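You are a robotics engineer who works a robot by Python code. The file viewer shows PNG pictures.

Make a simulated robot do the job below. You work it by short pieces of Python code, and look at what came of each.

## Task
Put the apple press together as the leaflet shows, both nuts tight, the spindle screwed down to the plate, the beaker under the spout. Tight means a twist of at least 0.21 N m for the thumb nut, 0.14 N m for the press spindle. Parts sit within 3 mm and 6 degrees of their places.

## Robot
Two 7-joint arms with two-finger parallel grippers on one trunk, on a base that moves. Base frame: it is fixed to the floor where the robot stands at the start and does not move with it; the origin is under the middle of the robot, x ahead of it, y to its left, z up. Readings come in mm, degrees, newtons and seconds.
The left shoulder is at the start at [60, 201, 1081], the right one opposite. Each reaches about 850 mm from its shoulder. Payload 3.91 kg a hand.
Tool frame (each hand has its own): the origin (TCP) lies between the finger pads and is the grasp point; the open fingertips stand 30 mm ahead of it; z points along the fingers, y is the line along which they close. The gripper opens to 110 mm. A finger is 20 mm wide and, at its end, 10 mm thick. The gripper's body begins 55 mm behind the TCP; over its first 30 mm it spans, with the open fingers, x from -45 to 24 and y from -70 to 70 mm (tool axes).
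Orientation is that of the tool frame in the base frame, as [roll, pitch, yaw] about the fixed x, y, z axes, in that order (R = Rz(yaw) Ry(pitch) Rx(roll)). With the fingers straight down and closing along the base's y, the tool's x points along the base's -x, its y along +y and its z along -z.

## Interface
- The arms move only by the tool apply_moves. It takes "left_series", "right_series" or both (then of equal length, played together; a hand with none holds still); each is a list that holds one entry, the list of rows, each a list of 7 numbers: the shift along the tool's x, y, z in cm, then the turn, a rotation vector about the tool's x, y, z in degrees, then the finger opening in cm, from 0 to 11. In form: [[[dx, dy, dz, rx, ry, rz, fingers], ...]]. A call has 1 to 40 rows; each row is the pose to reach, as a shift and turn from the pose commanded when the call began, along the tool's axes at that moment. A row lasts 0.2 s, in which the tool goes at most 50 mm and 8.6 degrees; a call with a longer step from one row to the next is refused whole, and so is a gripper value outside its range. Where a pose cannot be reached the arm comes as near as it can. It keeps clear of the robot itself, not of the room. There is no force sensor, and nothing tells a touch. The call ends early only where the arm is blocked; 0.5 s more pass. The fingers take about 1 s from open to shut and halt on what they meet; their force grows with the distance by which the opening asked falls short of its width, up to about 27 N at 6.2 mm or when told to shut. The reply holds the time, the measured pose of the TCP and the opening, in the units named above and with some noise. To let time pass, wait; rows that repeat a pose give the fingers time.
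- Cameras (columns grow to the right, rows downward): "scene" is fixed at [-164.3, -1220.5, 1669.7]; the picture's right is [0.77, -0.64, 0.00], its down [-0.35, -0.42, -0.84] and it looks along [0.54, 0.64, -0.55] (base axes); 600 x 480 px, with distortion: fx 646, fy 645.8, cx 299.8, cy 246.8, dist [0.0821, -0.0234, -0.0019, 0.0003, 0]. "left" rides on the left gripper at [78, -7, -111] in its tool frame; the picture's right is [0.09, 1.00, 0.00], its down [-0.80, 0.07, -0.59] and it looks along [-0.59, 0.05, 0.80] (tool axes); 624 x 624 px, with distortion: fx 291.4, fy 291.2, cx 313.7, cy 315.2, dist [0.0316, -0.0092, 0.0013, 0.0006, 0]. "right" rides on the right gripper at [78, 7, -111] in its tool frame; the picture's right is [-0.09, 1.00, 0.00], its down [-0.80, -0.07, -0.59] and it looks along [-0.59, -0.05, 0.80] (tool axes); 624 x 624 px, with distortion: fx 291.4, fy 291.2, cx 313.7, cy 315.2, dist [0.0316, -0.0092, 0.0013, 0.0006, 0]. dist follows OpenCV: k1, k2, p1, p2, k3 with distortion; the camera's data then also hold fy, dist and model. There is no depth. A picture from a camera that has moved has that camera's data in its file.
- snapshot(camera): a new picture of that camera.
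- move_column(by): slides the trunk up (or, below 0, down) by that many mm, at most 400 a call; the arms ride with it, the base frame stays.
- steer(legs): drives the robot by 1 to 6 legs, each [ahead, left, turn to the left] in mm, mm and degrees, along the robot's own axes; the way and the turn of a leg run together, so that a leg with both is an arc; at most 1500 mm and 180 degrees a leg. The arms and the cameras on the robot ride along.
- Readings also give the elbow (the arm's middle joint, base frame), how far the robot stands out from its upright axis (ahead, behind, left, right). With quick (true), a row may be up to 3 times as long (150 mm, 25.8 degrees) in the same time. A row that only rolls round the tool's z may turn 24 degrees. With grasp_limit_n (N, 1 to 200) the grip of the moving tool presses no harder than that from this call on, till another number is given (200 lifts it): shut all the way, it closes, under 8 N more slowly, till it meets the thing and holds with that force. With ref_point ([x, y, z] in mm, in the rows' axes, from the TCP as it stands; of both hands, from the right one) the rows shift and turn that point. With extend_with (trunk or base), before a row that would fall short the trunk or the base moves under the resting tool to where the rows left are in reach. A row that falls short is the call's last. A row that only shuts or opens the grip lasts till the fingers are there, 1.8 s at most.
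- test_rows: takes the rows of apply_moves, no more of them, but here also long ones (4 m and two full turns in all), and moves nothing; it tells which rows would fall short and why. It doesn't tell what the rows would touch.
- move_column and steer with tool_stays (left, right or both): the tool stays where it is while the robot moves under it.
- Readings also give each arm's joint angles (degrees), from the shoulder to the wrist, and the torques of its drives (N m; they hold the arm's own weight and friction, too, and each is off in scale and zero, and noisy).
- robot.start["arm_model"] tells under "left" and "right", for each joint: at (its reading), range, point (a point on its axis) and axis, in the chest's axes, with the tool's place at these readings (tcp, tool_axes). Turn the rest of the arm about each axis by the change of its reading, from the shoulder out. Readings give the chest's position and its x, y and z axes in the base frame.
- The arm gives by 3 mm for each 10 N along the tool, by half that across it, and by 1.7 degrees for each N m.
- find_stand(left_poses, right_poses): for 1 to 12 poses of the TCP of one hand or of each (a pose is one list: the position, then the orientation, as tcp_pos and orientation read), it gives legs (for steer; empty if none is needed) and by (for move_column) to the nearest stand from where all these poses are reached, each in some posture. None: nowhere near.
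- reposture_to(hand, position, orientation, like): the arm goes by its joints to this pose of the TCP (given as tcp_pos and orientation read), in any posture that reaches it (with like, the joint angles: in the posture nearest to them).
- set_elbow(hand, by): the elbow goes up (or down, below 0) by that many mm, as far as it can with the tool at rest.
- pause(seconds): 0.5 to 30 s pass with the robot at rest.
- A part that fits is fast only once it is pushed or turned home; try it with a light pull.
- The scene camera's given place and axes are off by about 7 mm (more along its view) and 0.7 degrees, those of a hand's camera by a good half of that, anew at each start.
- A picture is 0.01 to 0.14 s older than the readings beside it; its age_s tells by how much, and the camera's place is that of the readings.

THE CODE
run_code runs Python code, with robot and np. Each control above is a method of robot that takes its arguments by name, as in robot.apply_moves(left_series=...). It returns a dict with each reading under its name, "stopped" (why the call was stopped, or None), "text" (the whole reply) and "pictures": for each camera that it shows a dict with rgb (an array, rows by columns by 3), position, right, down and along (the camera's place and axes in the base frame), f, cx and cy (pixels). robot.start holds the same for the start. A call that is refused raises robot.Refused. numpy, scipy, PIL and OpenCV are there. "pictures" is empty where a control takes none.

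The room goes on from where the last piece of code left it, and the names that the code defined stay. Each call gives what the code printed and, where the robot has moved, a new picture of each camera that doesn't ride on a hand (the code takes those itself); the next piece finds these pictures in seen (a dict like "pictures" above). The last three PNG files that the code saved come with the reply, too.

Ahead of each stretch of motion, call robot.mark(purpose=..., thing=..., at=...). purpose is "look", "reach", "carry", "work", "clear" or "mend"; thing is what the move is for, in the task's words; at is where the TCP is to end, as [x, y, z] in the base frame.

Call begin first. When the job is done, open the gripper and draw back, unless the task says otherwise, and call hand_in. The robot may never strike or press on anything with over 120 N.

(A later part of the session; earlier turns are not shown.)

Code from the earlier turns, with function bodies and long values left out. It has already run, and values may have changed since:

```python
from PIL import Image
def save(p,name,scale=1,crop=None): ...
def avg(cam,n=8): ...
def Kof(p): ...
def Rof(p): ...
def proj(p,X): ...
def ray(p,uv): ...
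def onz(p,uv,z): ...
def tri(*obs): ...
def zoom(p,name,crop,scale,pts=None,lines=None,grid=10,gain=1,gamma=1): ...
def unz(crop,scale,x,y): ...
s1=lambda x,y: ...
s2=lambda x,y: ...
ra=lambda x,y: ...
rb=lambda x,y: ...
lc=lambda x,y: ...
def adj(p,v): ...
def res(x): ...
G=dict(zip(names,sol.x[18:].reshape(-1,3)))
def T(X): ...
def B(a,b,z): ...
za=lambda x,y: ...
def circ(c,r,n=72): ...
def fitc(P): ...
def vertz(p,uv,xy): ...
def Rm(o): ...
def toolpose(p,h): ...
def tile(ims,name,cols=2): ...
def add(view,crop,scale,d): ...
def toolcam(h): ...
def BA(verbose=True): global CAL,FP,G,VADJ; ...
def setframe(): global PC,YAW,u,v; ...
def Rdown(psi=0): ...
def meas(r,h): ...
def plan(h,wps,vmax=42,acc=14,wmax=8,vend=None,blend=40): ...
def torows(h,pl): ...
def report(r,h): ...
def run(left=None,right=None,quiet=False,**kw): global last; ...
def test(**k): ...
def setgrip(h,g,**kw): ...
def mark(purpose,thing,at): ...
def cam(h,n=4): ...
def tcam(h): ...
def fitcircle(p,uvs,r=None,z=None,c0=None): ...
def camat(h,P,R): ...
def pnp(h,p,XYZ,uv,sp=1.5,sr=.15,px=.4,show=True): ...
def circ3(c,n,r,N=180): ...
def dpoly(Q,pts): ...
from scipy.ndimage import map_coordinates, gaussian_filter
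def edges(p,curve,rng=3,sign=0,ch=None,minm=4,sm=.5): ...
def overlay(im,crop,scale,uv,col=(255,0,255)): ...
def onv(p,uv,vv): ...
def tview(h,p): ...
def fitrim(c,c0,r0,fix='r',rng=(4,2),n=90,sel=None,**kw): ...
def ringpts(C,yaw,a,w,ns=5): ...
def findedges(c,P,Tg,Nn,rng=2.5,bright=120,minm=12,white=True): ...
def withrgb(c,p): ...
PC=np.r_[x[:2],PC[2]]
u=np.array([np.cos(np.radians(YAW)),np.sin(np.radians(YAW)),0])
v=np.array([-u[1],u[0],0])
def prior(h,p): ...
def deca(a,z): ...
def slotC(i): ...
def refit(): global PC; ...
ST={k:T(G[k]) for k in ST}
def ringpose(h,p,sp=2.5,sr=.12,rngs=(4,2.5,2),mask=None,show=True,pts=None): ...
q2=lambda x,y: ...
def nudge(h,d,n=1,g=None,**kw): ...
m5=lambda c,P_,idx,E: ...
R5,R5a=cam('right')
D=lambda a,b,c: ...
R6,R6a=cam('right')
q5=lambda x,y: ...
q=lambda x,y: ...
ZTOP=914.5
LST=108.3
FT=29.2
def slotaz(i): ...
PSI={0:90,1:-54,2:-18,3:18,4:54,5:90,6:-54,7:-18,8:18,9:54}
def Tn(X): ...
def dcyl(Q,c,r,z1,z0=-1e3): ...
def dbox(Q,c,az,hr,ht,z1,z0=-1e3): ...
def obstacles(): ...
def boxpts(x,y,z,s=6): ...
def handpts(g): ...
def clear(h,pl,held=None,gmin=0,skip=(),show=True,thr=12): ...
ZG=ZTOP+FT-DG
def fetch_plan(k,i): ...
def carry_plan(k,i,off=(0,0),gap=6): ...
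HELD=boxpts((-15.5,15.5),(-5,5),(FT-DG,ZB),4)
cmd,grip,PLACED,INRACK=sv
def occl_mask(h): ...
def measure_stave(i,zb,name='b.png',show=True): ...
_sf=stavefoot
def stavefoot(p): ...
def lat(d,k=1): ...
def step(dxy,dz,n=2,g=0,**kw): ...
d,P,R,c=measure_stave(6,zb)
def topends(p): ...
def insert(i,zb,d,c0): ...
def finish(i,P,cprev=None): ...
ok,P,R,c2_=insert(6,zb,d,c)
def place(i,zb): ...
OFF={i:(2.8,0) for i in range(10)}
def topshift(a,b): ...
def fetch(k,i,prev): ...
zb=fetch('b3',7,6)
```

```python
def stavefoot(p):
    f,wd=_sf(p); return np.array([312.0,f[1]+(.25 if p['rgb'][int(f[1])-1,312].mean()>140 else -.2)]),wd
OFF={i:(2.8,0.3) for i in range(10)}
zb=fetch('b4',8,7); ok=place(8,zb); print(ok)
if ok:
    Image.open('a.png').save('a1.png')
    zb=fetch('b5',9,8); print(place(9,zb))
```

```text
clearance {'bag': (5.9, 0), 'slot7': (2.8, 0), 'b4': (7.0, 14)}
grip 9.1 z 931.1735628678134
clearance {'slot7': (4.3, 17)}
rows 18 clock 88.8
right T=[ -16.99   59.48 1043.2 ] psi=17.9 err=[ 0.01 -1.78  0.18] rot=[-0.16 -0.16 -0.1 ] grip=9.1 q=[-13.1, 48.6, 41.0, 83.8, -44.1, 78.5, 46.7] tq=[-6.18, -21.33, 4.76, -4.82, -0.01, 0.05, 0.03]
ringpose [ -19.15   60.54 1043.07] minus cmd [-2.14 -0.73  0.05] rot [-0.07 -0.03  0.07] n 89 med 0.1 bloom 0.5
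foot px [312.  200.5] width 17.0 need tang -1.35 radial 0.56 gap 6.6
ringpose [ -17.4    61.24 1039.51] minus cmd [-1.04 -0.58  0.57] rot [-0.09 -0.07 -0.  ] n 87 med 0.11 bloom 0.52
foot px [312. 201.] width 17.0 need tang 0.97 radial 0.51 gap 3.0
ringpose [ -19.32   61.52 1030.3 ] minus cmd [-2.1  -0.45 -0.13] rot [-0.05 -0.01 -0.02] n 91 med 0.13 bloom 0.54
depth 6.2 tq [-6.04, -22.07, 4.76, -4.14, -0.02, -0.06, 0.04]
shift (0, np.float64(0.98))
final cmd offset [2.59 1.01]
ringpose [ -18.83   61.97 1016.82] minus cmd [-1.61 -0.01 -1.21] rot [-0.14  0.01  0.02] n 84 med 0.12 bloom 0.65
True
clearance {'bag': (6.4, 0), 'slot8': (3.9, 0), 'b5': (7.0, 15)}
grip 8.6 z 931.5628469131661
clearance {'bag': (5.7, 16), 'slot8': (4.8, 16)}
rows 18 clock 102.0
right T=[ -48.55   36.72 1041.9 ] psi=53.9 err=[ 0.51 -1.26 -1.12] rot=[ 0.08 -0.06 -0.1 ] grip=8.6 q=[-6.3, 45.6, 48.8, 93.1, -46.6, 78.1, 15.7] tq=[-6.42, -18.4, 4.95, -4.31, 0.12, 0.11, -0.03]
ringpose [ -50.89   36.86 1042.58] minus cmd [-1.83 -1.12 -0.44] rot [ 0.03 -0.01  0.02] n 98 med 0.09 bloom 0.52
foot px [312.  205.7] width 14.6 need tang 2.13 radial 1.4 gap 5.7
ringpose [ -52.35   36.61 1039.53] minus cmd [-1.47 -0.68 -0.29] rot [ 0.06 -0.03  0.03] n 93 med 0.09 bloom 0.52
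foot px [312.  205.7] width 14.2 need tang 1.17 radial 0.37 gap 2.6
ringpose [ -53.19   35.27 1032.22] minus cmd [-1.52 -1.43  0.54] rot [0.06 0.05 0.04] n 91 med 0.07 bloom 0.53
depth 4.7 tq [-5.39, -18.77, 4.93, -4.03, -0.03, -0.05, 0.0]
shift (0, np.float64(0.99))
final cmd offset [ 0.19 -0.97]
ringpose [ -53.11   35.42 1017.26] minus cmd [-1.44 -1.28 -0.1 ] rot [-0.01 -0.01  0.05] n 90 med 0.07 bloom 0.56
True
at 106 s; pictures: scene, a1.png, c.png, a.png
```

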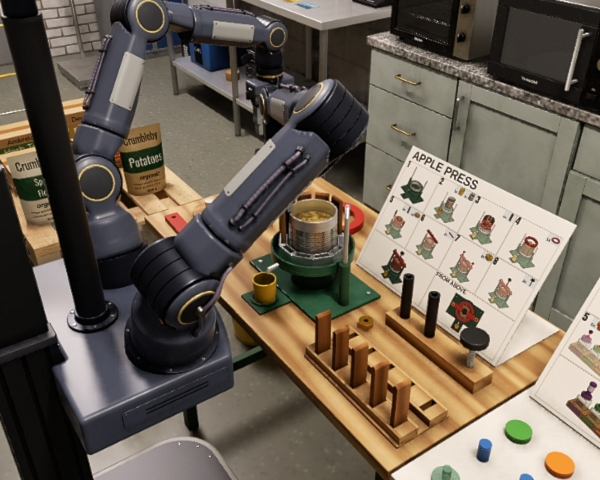

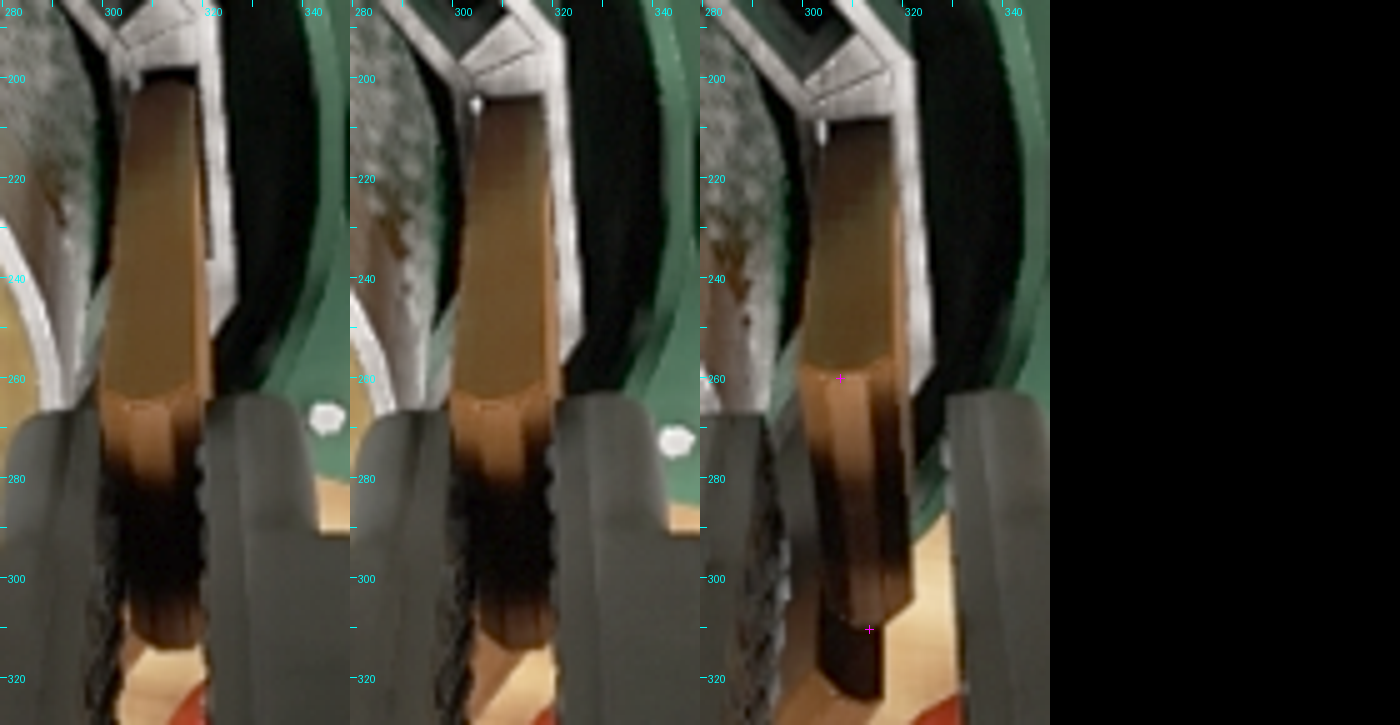

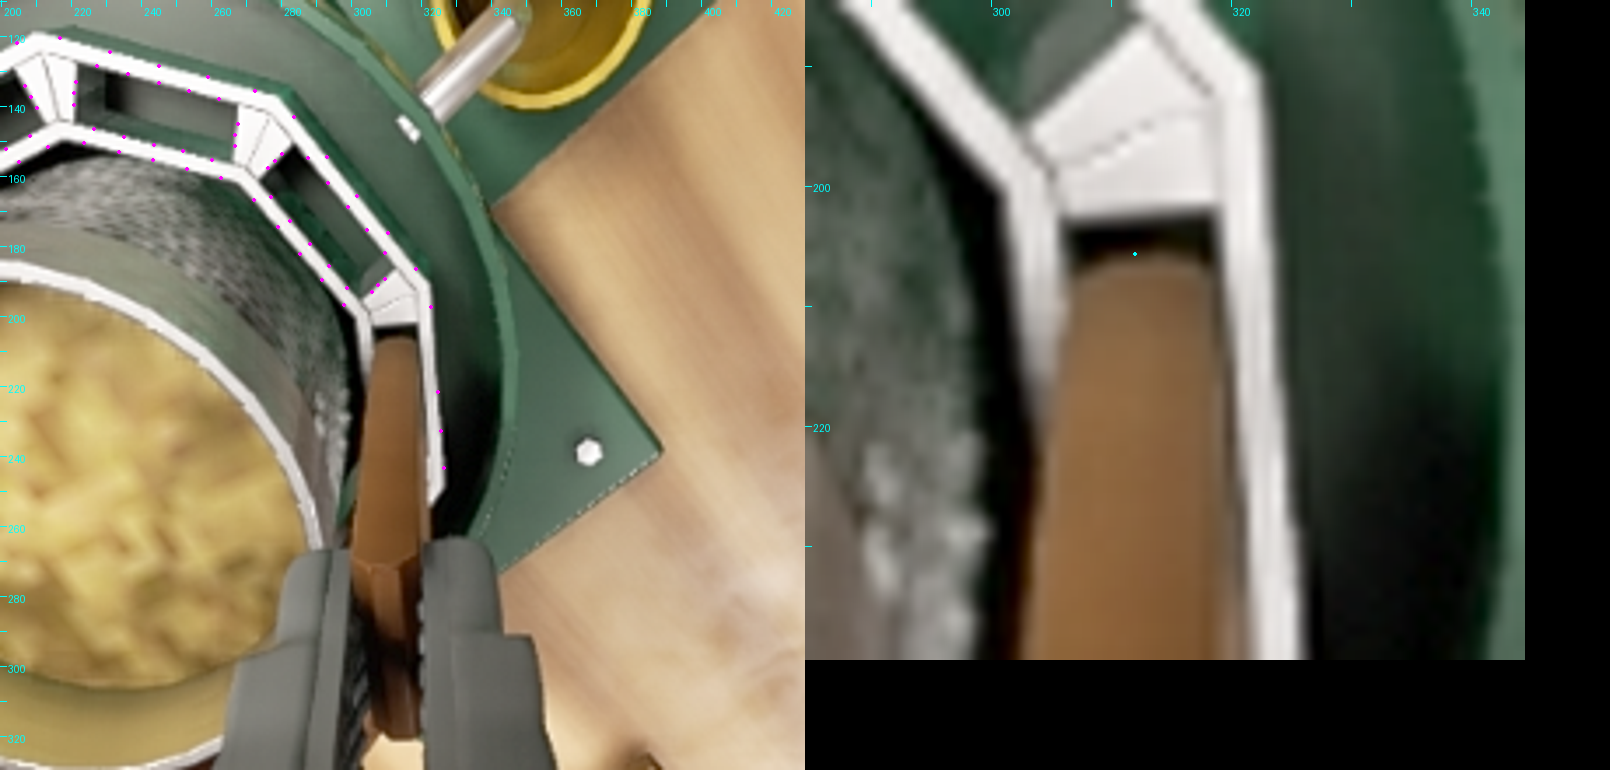

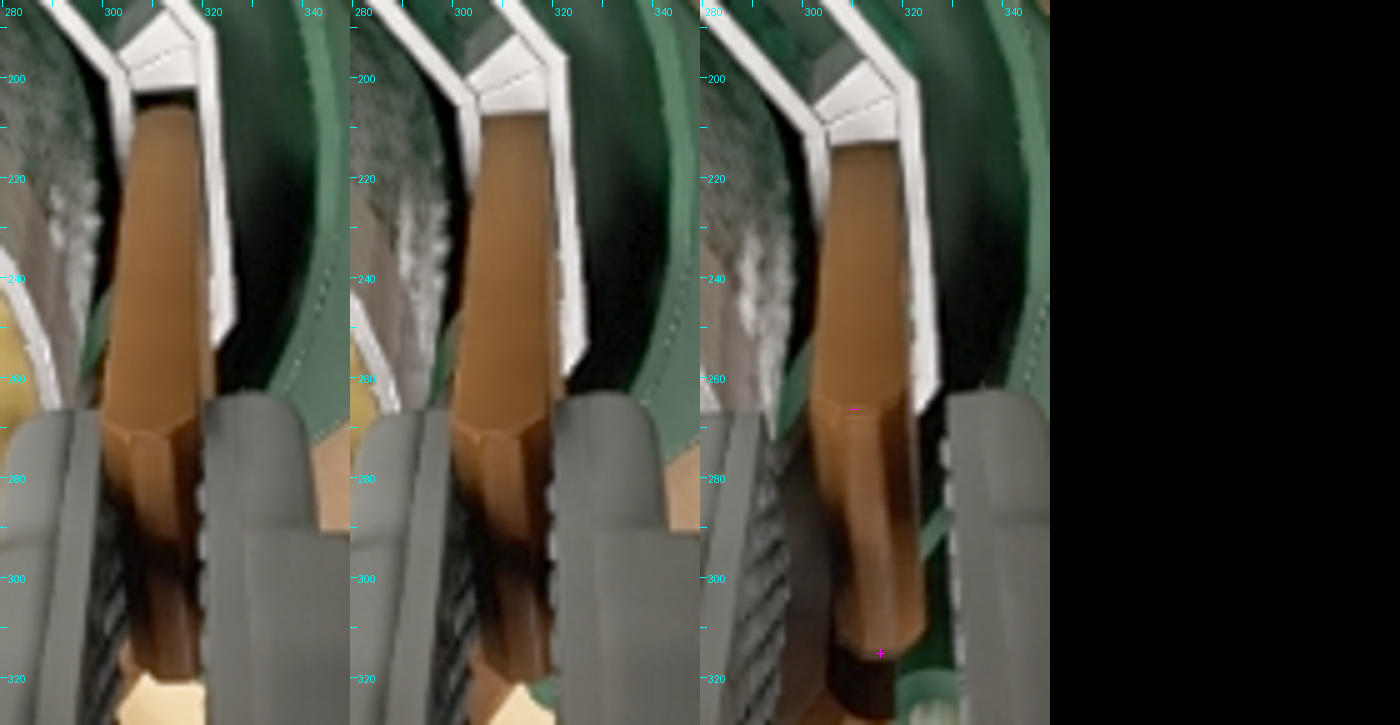

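```python
def fetch_plan(k,i):
    t=T(cmd['right'][0]); s=ST[k]; psi=PSI[i]
    via={4:[(70,-130,1045),(10,-205,1035)],3:[(-45,-85,1045)],2:[(-62,-105,1042)]}.get(i,[(-78,-125,1040)])
    w=[dict(p=B(t[0],t[1],1046),b=11,g=19,v=30)]
    tot=[t]+[np.array(a) for a in via]+[np.array([s[0],s[1],1000])]; Ls=np.cumsum([np.linalg.norm((tot[j+1]-tot[j])[:2]) for j in range(len(tot)-1)])
    for a,l in zip(via,Ls): w.append(dict(p=B(*a),R=Rdown(psi*(1-l/Ls[-1])),b=40,g=22))
    w+=[dict(p=B(s[0]+.3,s[1],992),R=Rdown(0),g=26,b=32),dict(p=B(s[0]+.3,s[1],ZG),g=24,v=24)]
    return plan('right',w,vmax=46,acc=16,wmax=8.3)
OFF={i:(2.2,0.3) for i in range(10)}
zb=fetch('f1',4,9); ok=place(4,zb); print(ok)
if ok:
    Image.open('a.png').save('a1.png')
    zb=fetch('f2',3,4); print(place(3,zb))
```

```text
clearance {'bag': (5.3, 0), 'slot9': (3.4, 0), 'f1': (7.0, 11)}
grip 9.0 z 931.2693000532417
clearance {}
rows 14 clock 112.6
right T=[  55.13  -38.09 1041.  ] psi=54.2 err=[ 1.07 -0.71 -2.02] rot=[0.06 0.08 0.2 ] grip=8.9 q=[1.6, 48.9, 45.5, 78.2, -49.1, 82.8, -3.6] tq=[-6.63, -21.96, 4.93, -3.82, 0.03, -0.08, 0.04]
ringpose [  54.07  -37.71 1042.38] minus cmd [ 0.02 -0.33 -0.63] rot [0.01 0.14 0.28] n 88 med 0.15 bloom 0.54
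foot px [312.  205.5] width 13.1 need tang 3.05 radial 1.67 gap 5.8
ringpose [  50.36  -40.12 1039.29] minus cmd [-1.1  -1.51 -0.41] rot [-0.05  0.18  0.05] n 87 med 0.14 bloom 0.53
foot px [312.   206.05] width 13.0 need tang -0.82 radial 0.13 gap 2.7
ringpose [  50.98  -39.08 1032.01] minus cmd [-0.78 -1.06  0.54] rot [-0.03  0.13  0.07] n 83 med 0.15 bloom 0.53
depth 4.6 tq [-6.75, -22.2, 5.11, -3.7, -0.01, -0.02, 0.03]
shift (0, np.float64(0.99))
final cmd offset [-0.1  -0.34]
ringpose [  51.11  -38.47 1016.86] minus cmd [-0.65 -0.45 -0.5 ] rot [-0.07  0.27  0.06] n 81 med 0.19 bloom 0.59
True
clearance {'bag': (5.4, 0), 'slot4': (4.0, 0), 'f2': (7.0, 12)}
grip 8.9 z 931.290555996512
clearance {'slot4': (5.2, 12)}
rows 13 clock 123.0
right T=[  22.6   -62.97 1041.8 ] psi=17.9 err=[ 0.59 -2.31 -1.22] rot=[ 0.25  0.19 -0.1 ] grip=8.9 q=[5.7, 42.1, 45.4, 88.0, -46.0, 78.7, 33.1] tq=[-6.47, -19.68, 4.9, -4.96, 0.03, 0.17, -0.01]
ringpose [  20.6   -62.2  1042.38] minus cmd [-1.41 -1.54 -0.63] rot [ 0.18  0.18 -0.05] n 76 med 0.12 bloom 0.57
foot px [312.  202.8] width 13.7 need tang 0.01 radial 0.88 gap 5.8
ringpose [  20.33  -61.07 1030.8 ] minus cmd [-1.46 -1.07 -0.91] rot [0.11 0.13 0.  ] n 69 med 0.19 bloom 0.6
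depth 5.8 tq [-6.47, -20.42, 4.99, -3.91, 0.03, -0.12, 0.04]
shift (0, np.float64(0.99))
final cmd offset [1.98 0.97]
ringpose [  21.43  -61.52 1018.45] minus cmd [-0.35 -1.52 -0.36] rot [-0.27  0.09 -0.08] n 70 med 0.15 bloom 0.65
True
at 126 s; pictures: scene, a1.png, c.png, a.png
```

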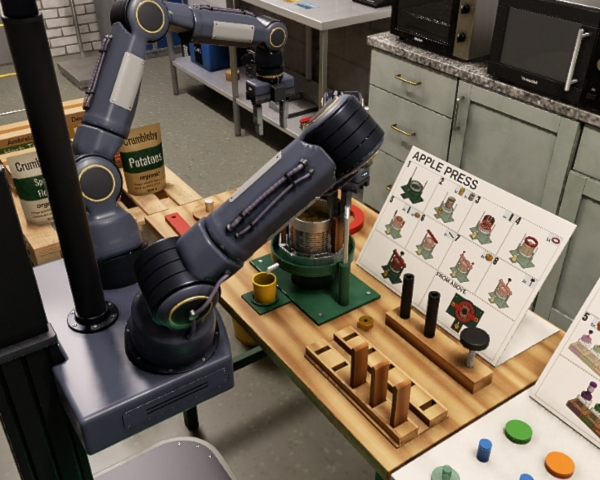

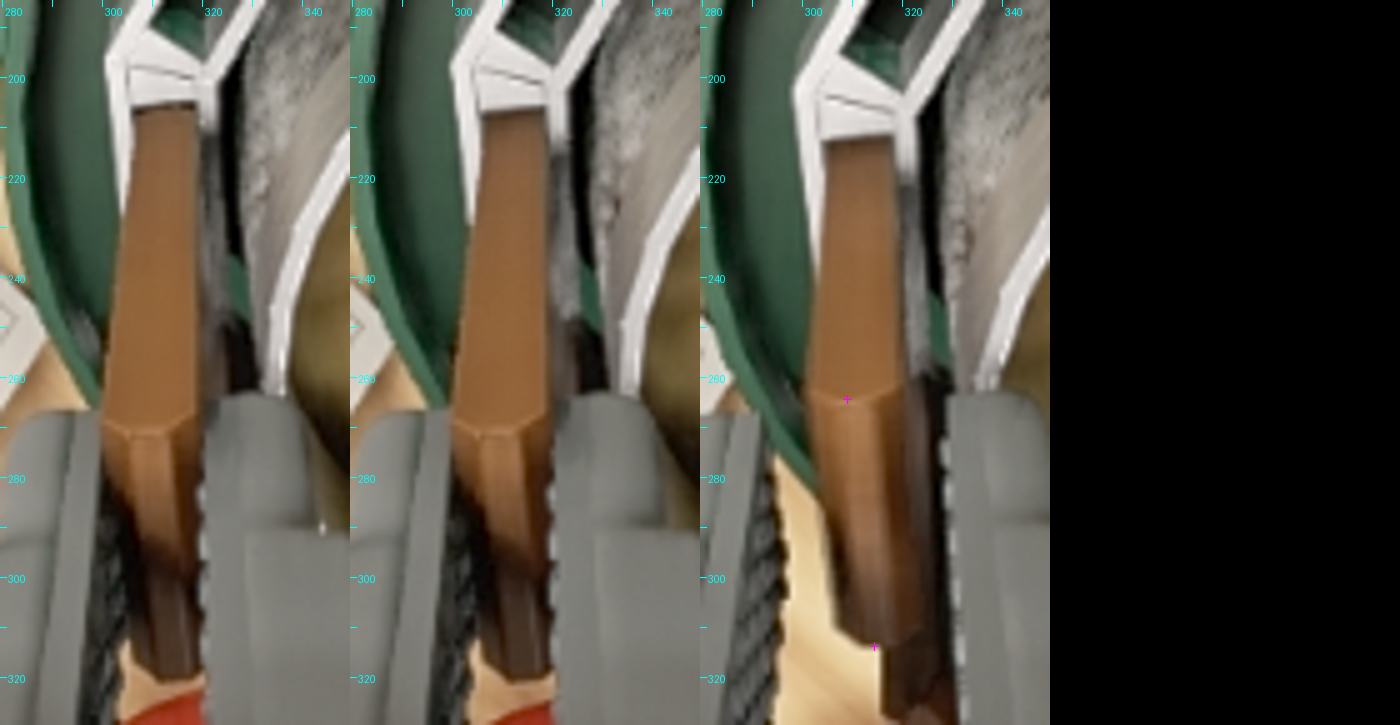

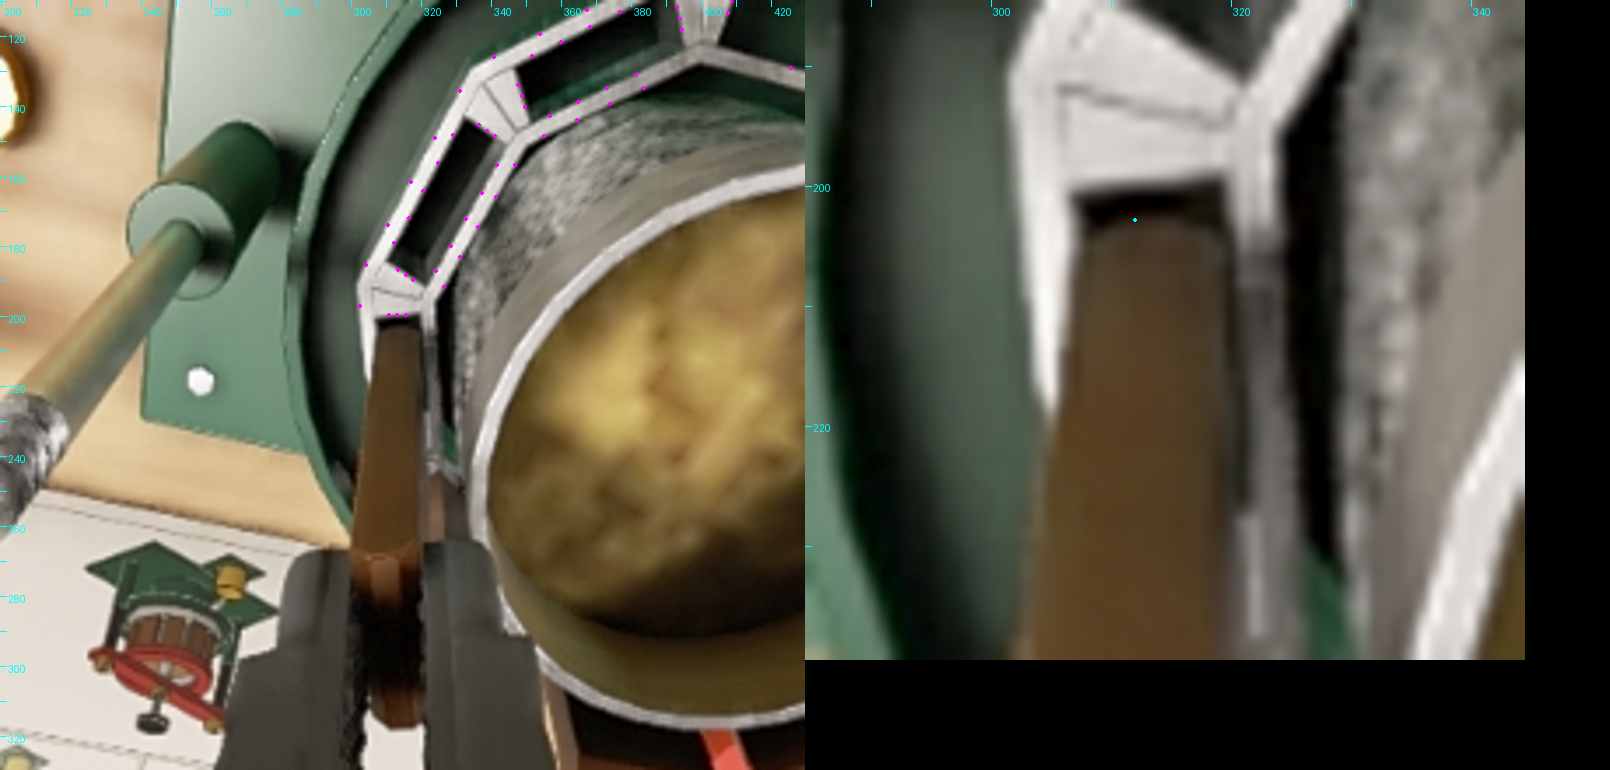

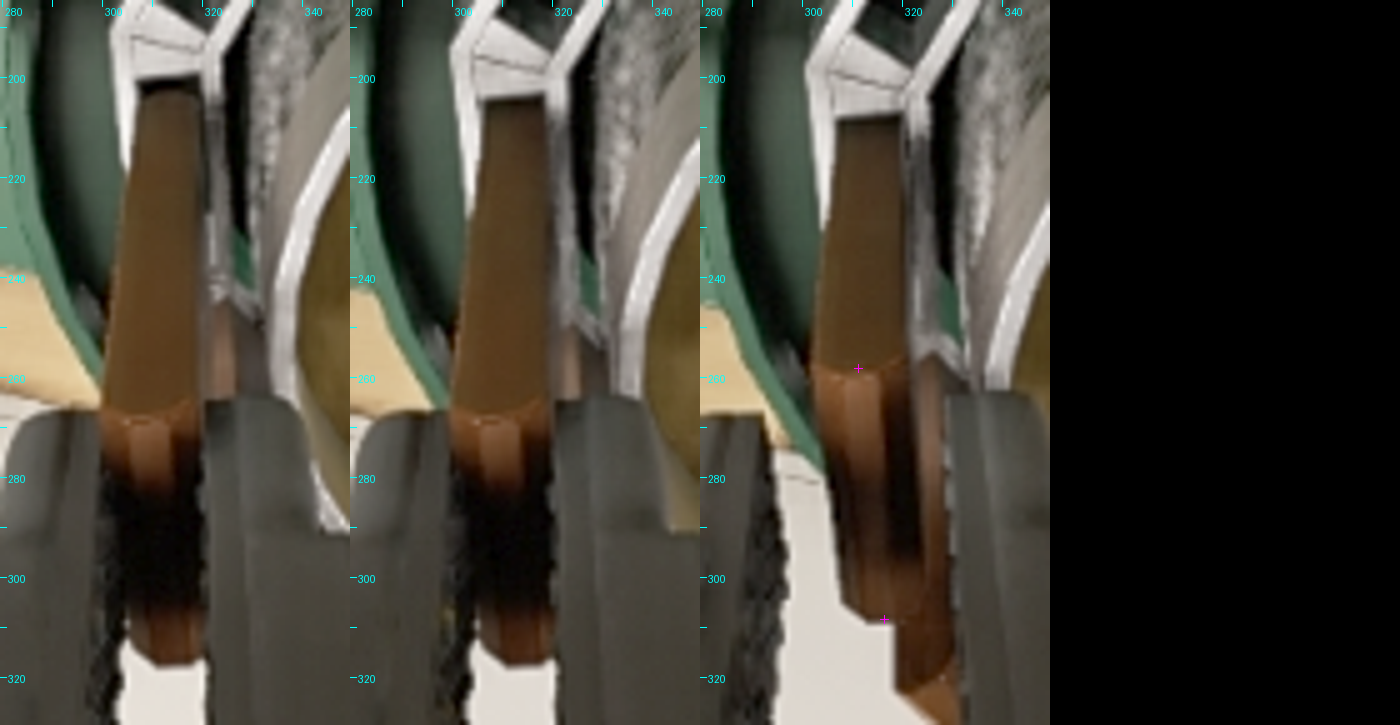

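```python
OFF={i:(1.6,0.6) for i in range(10)}
zb=fetch('f3',2,3); ok=place(2,zb); print(ok)
if ok:
    Image.open('a.png').save('a1.png')
    zb=fetch('f4',1,2); print(place(1,zb))
```

```text
clearance {'postR': (7.1, 2), 'bag': (7.1, 0), 'slot3': (3.8, 0), 'f3': (7.0, 11)}
grip 9.1 z 931.5912401567252
clearance {'bag': (5.7, 11), 'slot3': (5.5, 12)}
rows 13 clock 132.3
right T=[ -18.55  -61.25 1042.3 ] psi=-17.9 err=[-0.34 -0.88 -0.72] rot=[ 0.1  -0.03  0.1 ] grip=9.1 q=[6.8, 37.4, 46.9, 96.6, -43.9, 75.7, 72.8] tq=[-5.4, -18.62, 4.78, -4.44, 0.04, -0.04, -0.01]
ringpose [ -20.17  -60.35 1043.63] minus cmd [-1.96  0.02  0.61] rot [0.07 0.02 0.22] n 55 med 0.1 bloom 0.51
foot px [312.  202.5] width 14.0 need tang -0.87 radial -0.68 gap 6.7
ringpose [ -18.87  -61.73 1030.71] minus cmd [-1.15 -0.64 -0.08] rot [0.17 0.16 0.2 ] n 51 med 0.08 bloom 0.55
depth 6.2 tq [-5.43, -19.21, 4.62, -4.09, -0.13, -0.08, -0.01]
shift (0, np.float64(0.96))
final cmd offset [ 2.09 -0.13]
ringpose [ -19.24  -61.14 1018.43] minus cmd [-1.53 -0.05  0.45] rot [0.03 0.21 0.17] n 47 med 0.09 bloom 0.59
True
clearance {'bag': (6.0, 0), 'slot2': (3.6, 0), 'f4': (7.0, 12)}
grip 8.9 z 931.5475471507978
clearance {'bag': (5.6, 14)}
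rows 15 clock 142.3
right T=[ -49.87  -38.6  1041.5 ] psi=-54.0 err=[ 0.39 -1.52 -1.52] rot=[0.08 0.06 0.  ] grip=8.8 q=[5.4, 37.0, 50.1, 101.1, -44.1, 75.0, 115.6] tq=[-5.93, -17.59, 4.66, -4.64, 0.08, 0.13, 0.01]
ringpose [ -51.09  -38.19 1042.79] minus cmd [-0.84 -1.11 -0.22] rot [0.11 0.04 0.05] n 25 med 0.1 bloom 0.6
foot px [312.   192.35] width 13.8 need tang -7.11 radial -1.15 gap 6.0
far off
False
at 142 s; pictures: scene, a.png, a1.png, c.png
```

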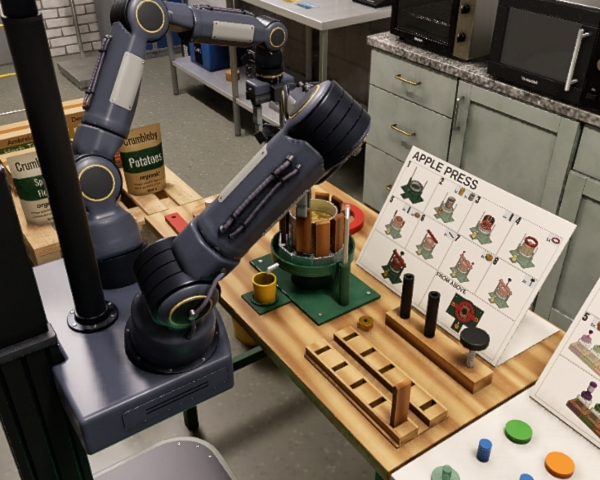

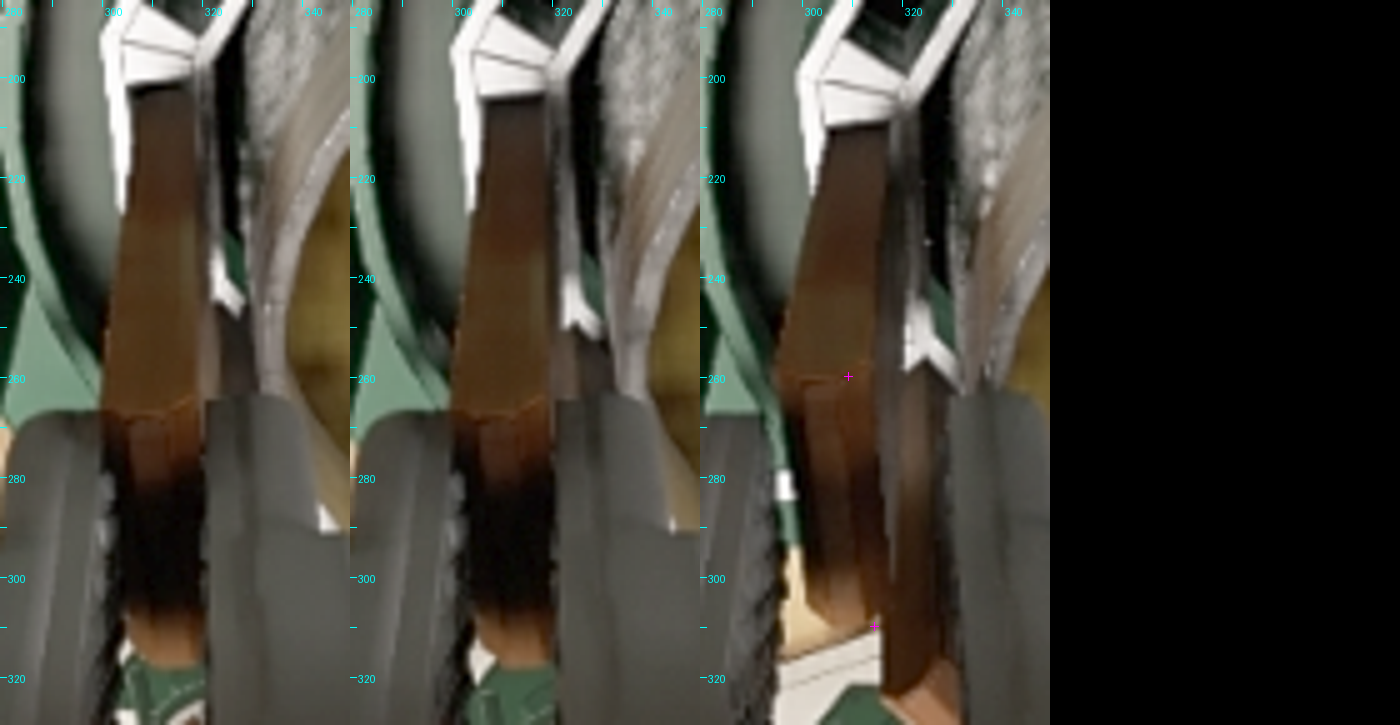

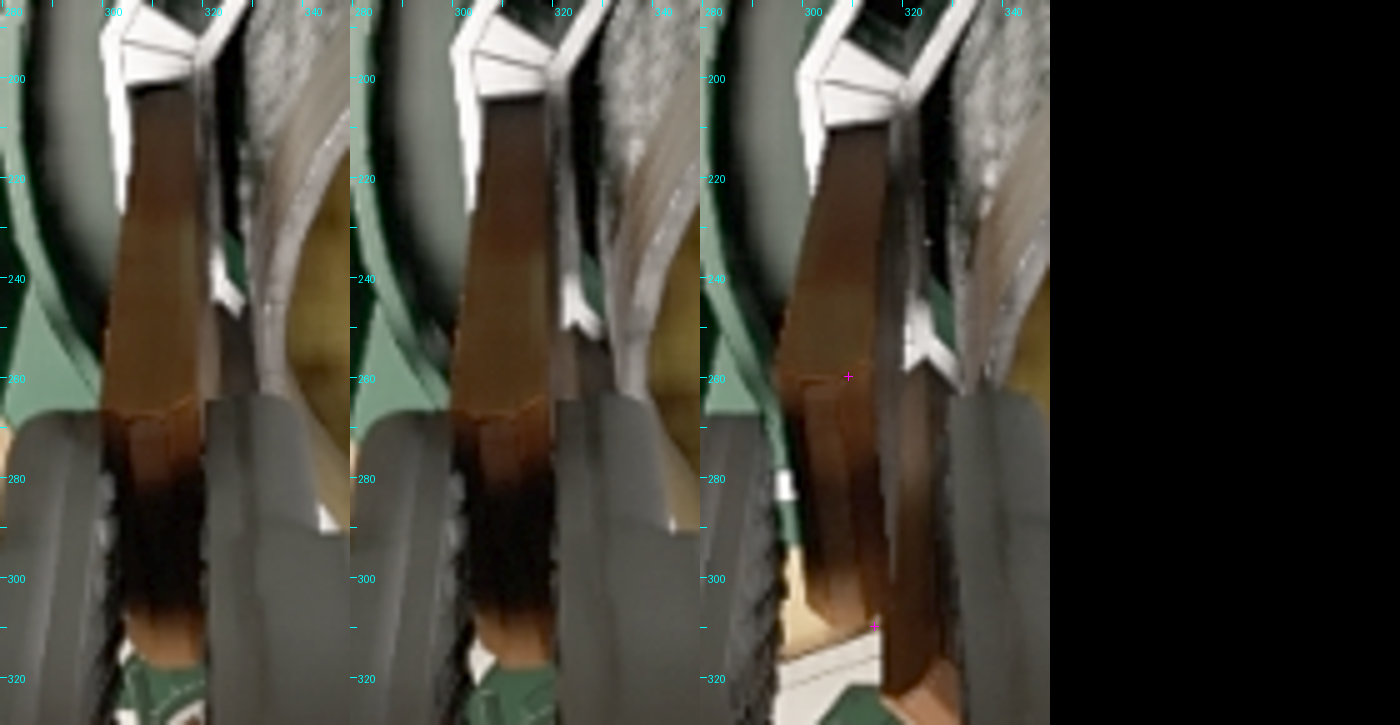

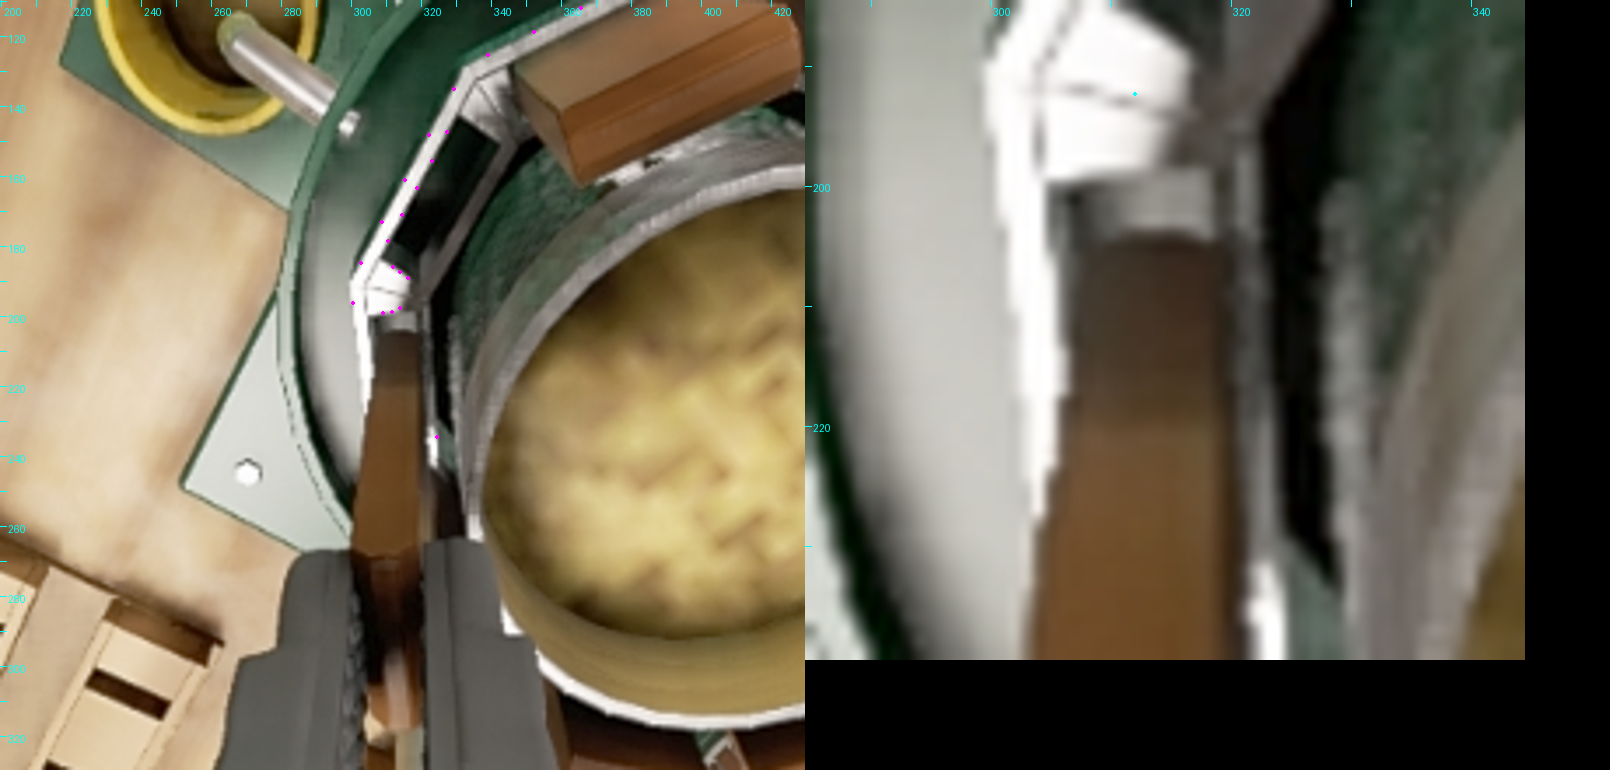

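```python
_sf2=stavefoot
def stavefoot(p): return (np.array([312.0,FOOTY]),0) if FOOTY else _sf2(p)
FOOTY=203.6
print(place(1,zb)); FOOTY=None
```

```text
ringpose [ -51.1   -38.18 1042.78] minus cmd [-0.84 -1.11 -0.23] rot [0.11 0.04 0.05] n 25 med 0.1 bloom 0.59
foot px [312.  203.6] width 0 need tang 1.19 radial -0.37 gap 5.9
ringpose [ -52.03  -37.81 1039.68] minus cmd [-1.26 -1.12  0.11] rot [0.11 0.05 0.11] n 22 med 0.07 bloom 0.55
foot px [312.  203.6] width 0 need tang 0.32 radial 0.18 gap 2.8
ringpose [ -52.25  -37.25 1031.61] minus cmd [-1.44 -0.85  0.38] rot [0.14 0.06 0.12] n 21 med 0.09 bloom 0.62
depth 5.3 tq [-5.89, -17.37, 4.45, -3.97, -0.04, -0.12, -0.01]
shift (0, np.float64(0.98))
final cmd offset [1.05 1.27]
ringpose [ -51.15  -36.75 1018.09] minus cmd [-0.34 -0.34  0.57] rot [-0.08  0.34  0.04] n 20 med 0.06 bloom 0.68
True
at 146 s; pictures: scene, c.png, a.png
```

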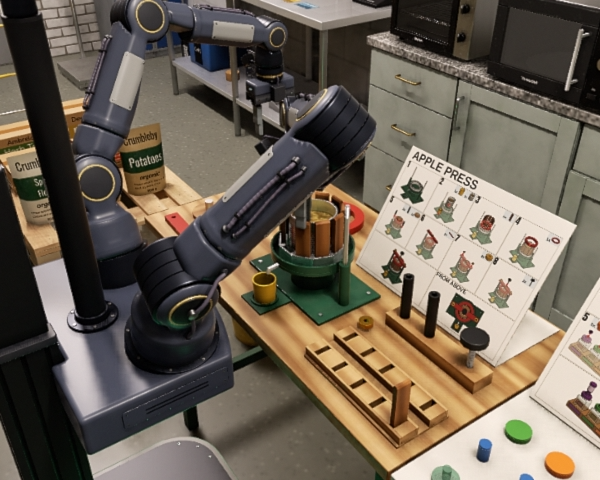

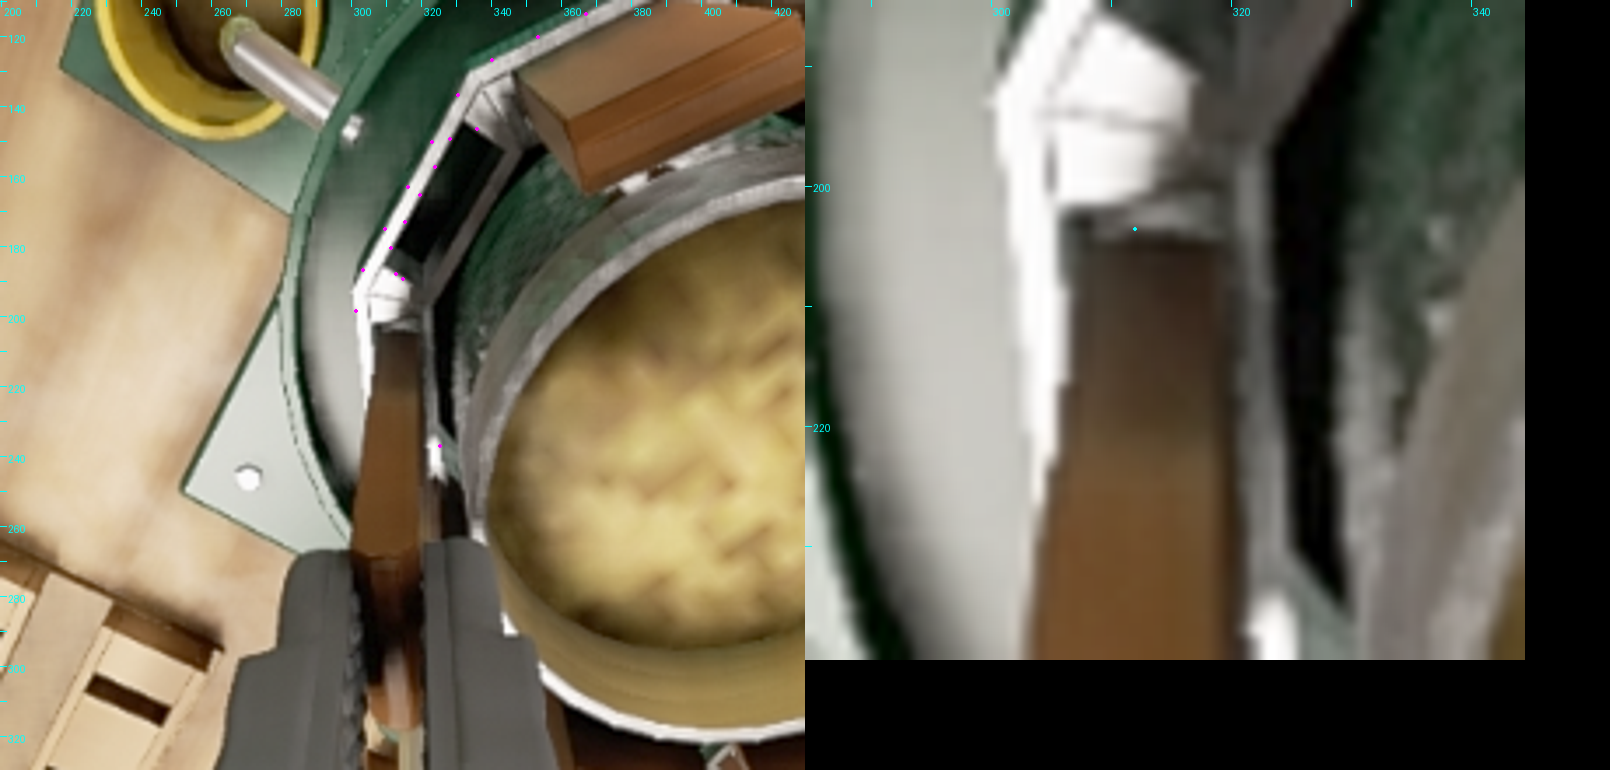

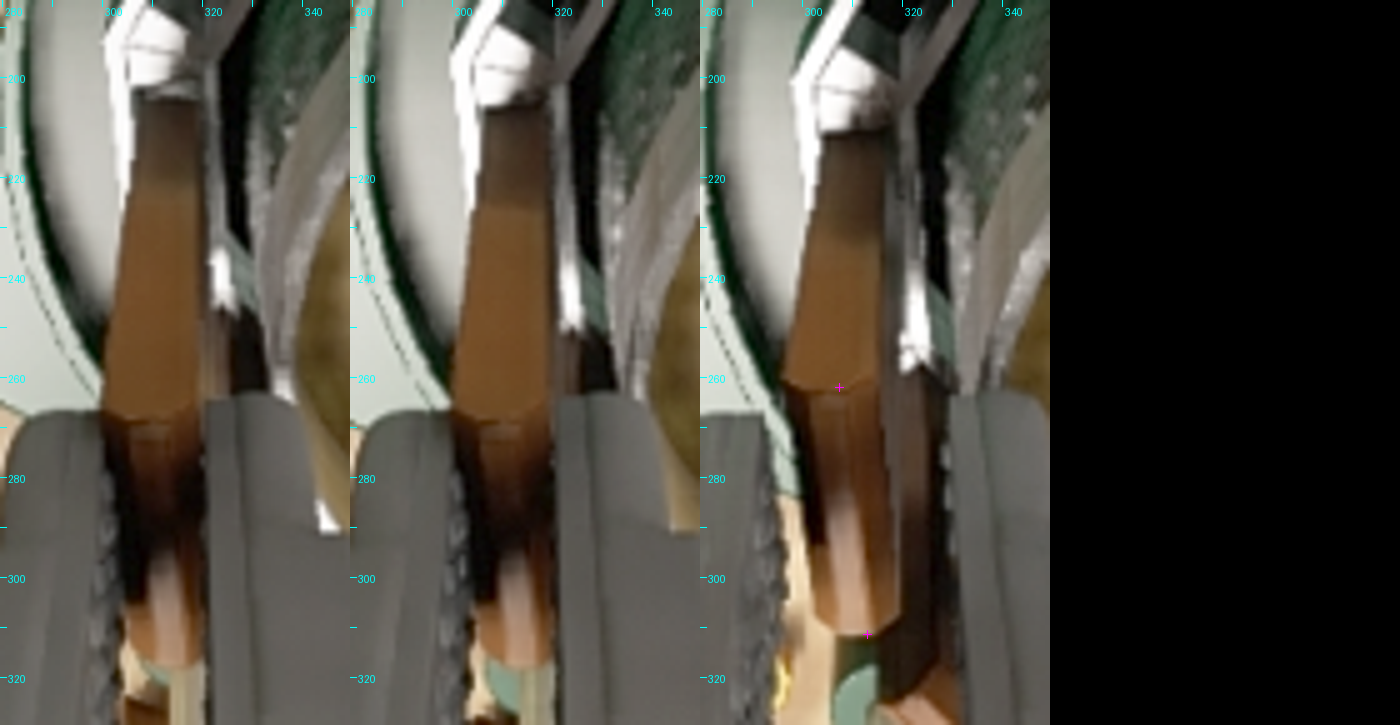

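```python
OFF={0:(1.2,0.3)}
zb=fetch('f5',0,1); print(zb)
d,P,R,c=measure_stave(0,zb,'c.png')
zoom(c,'a.png',(150,30,520,380),3,pts=[G['boltFR'],G['boltFL'],G['tabL'],G['tabR'],G['baseFR']],grid=20)
```

```text
clearance {'bag': (5.8, 0), 'slot1': (2.5, 0), 'f5': (7.0, 13)}
grip 8.9 z 932.3966759099965
clearance {}
rows 19 clock 155.4
right T=[ -62.37    0.25 1042.2 ] psi=89.9 err=[ 0.53 -0.05 -0.82] rot=[ 0.   0.2 -0.1] grip=8.9 q=[106.3, -42.7, 124.8, 99.7, 17.7, 63.1, -75.3] tq=[-3.93, 14.37, -2.39, -5.25, -0.1, -0.01, -0.01]
126.19667590999647
ringpose [ -63.89   -0.48 1044.52] minus cmd [-0.99 -0.78  1.5 ] rot [ 0.02  0.14 -0.12] n 16 med 0.08 bloom 0.32
foot px [312.   192.35] width 21.7 need tang -7.98 radial -0.84 gap 6.8
at 155 s; pictures: scene, c.png, a.png
```

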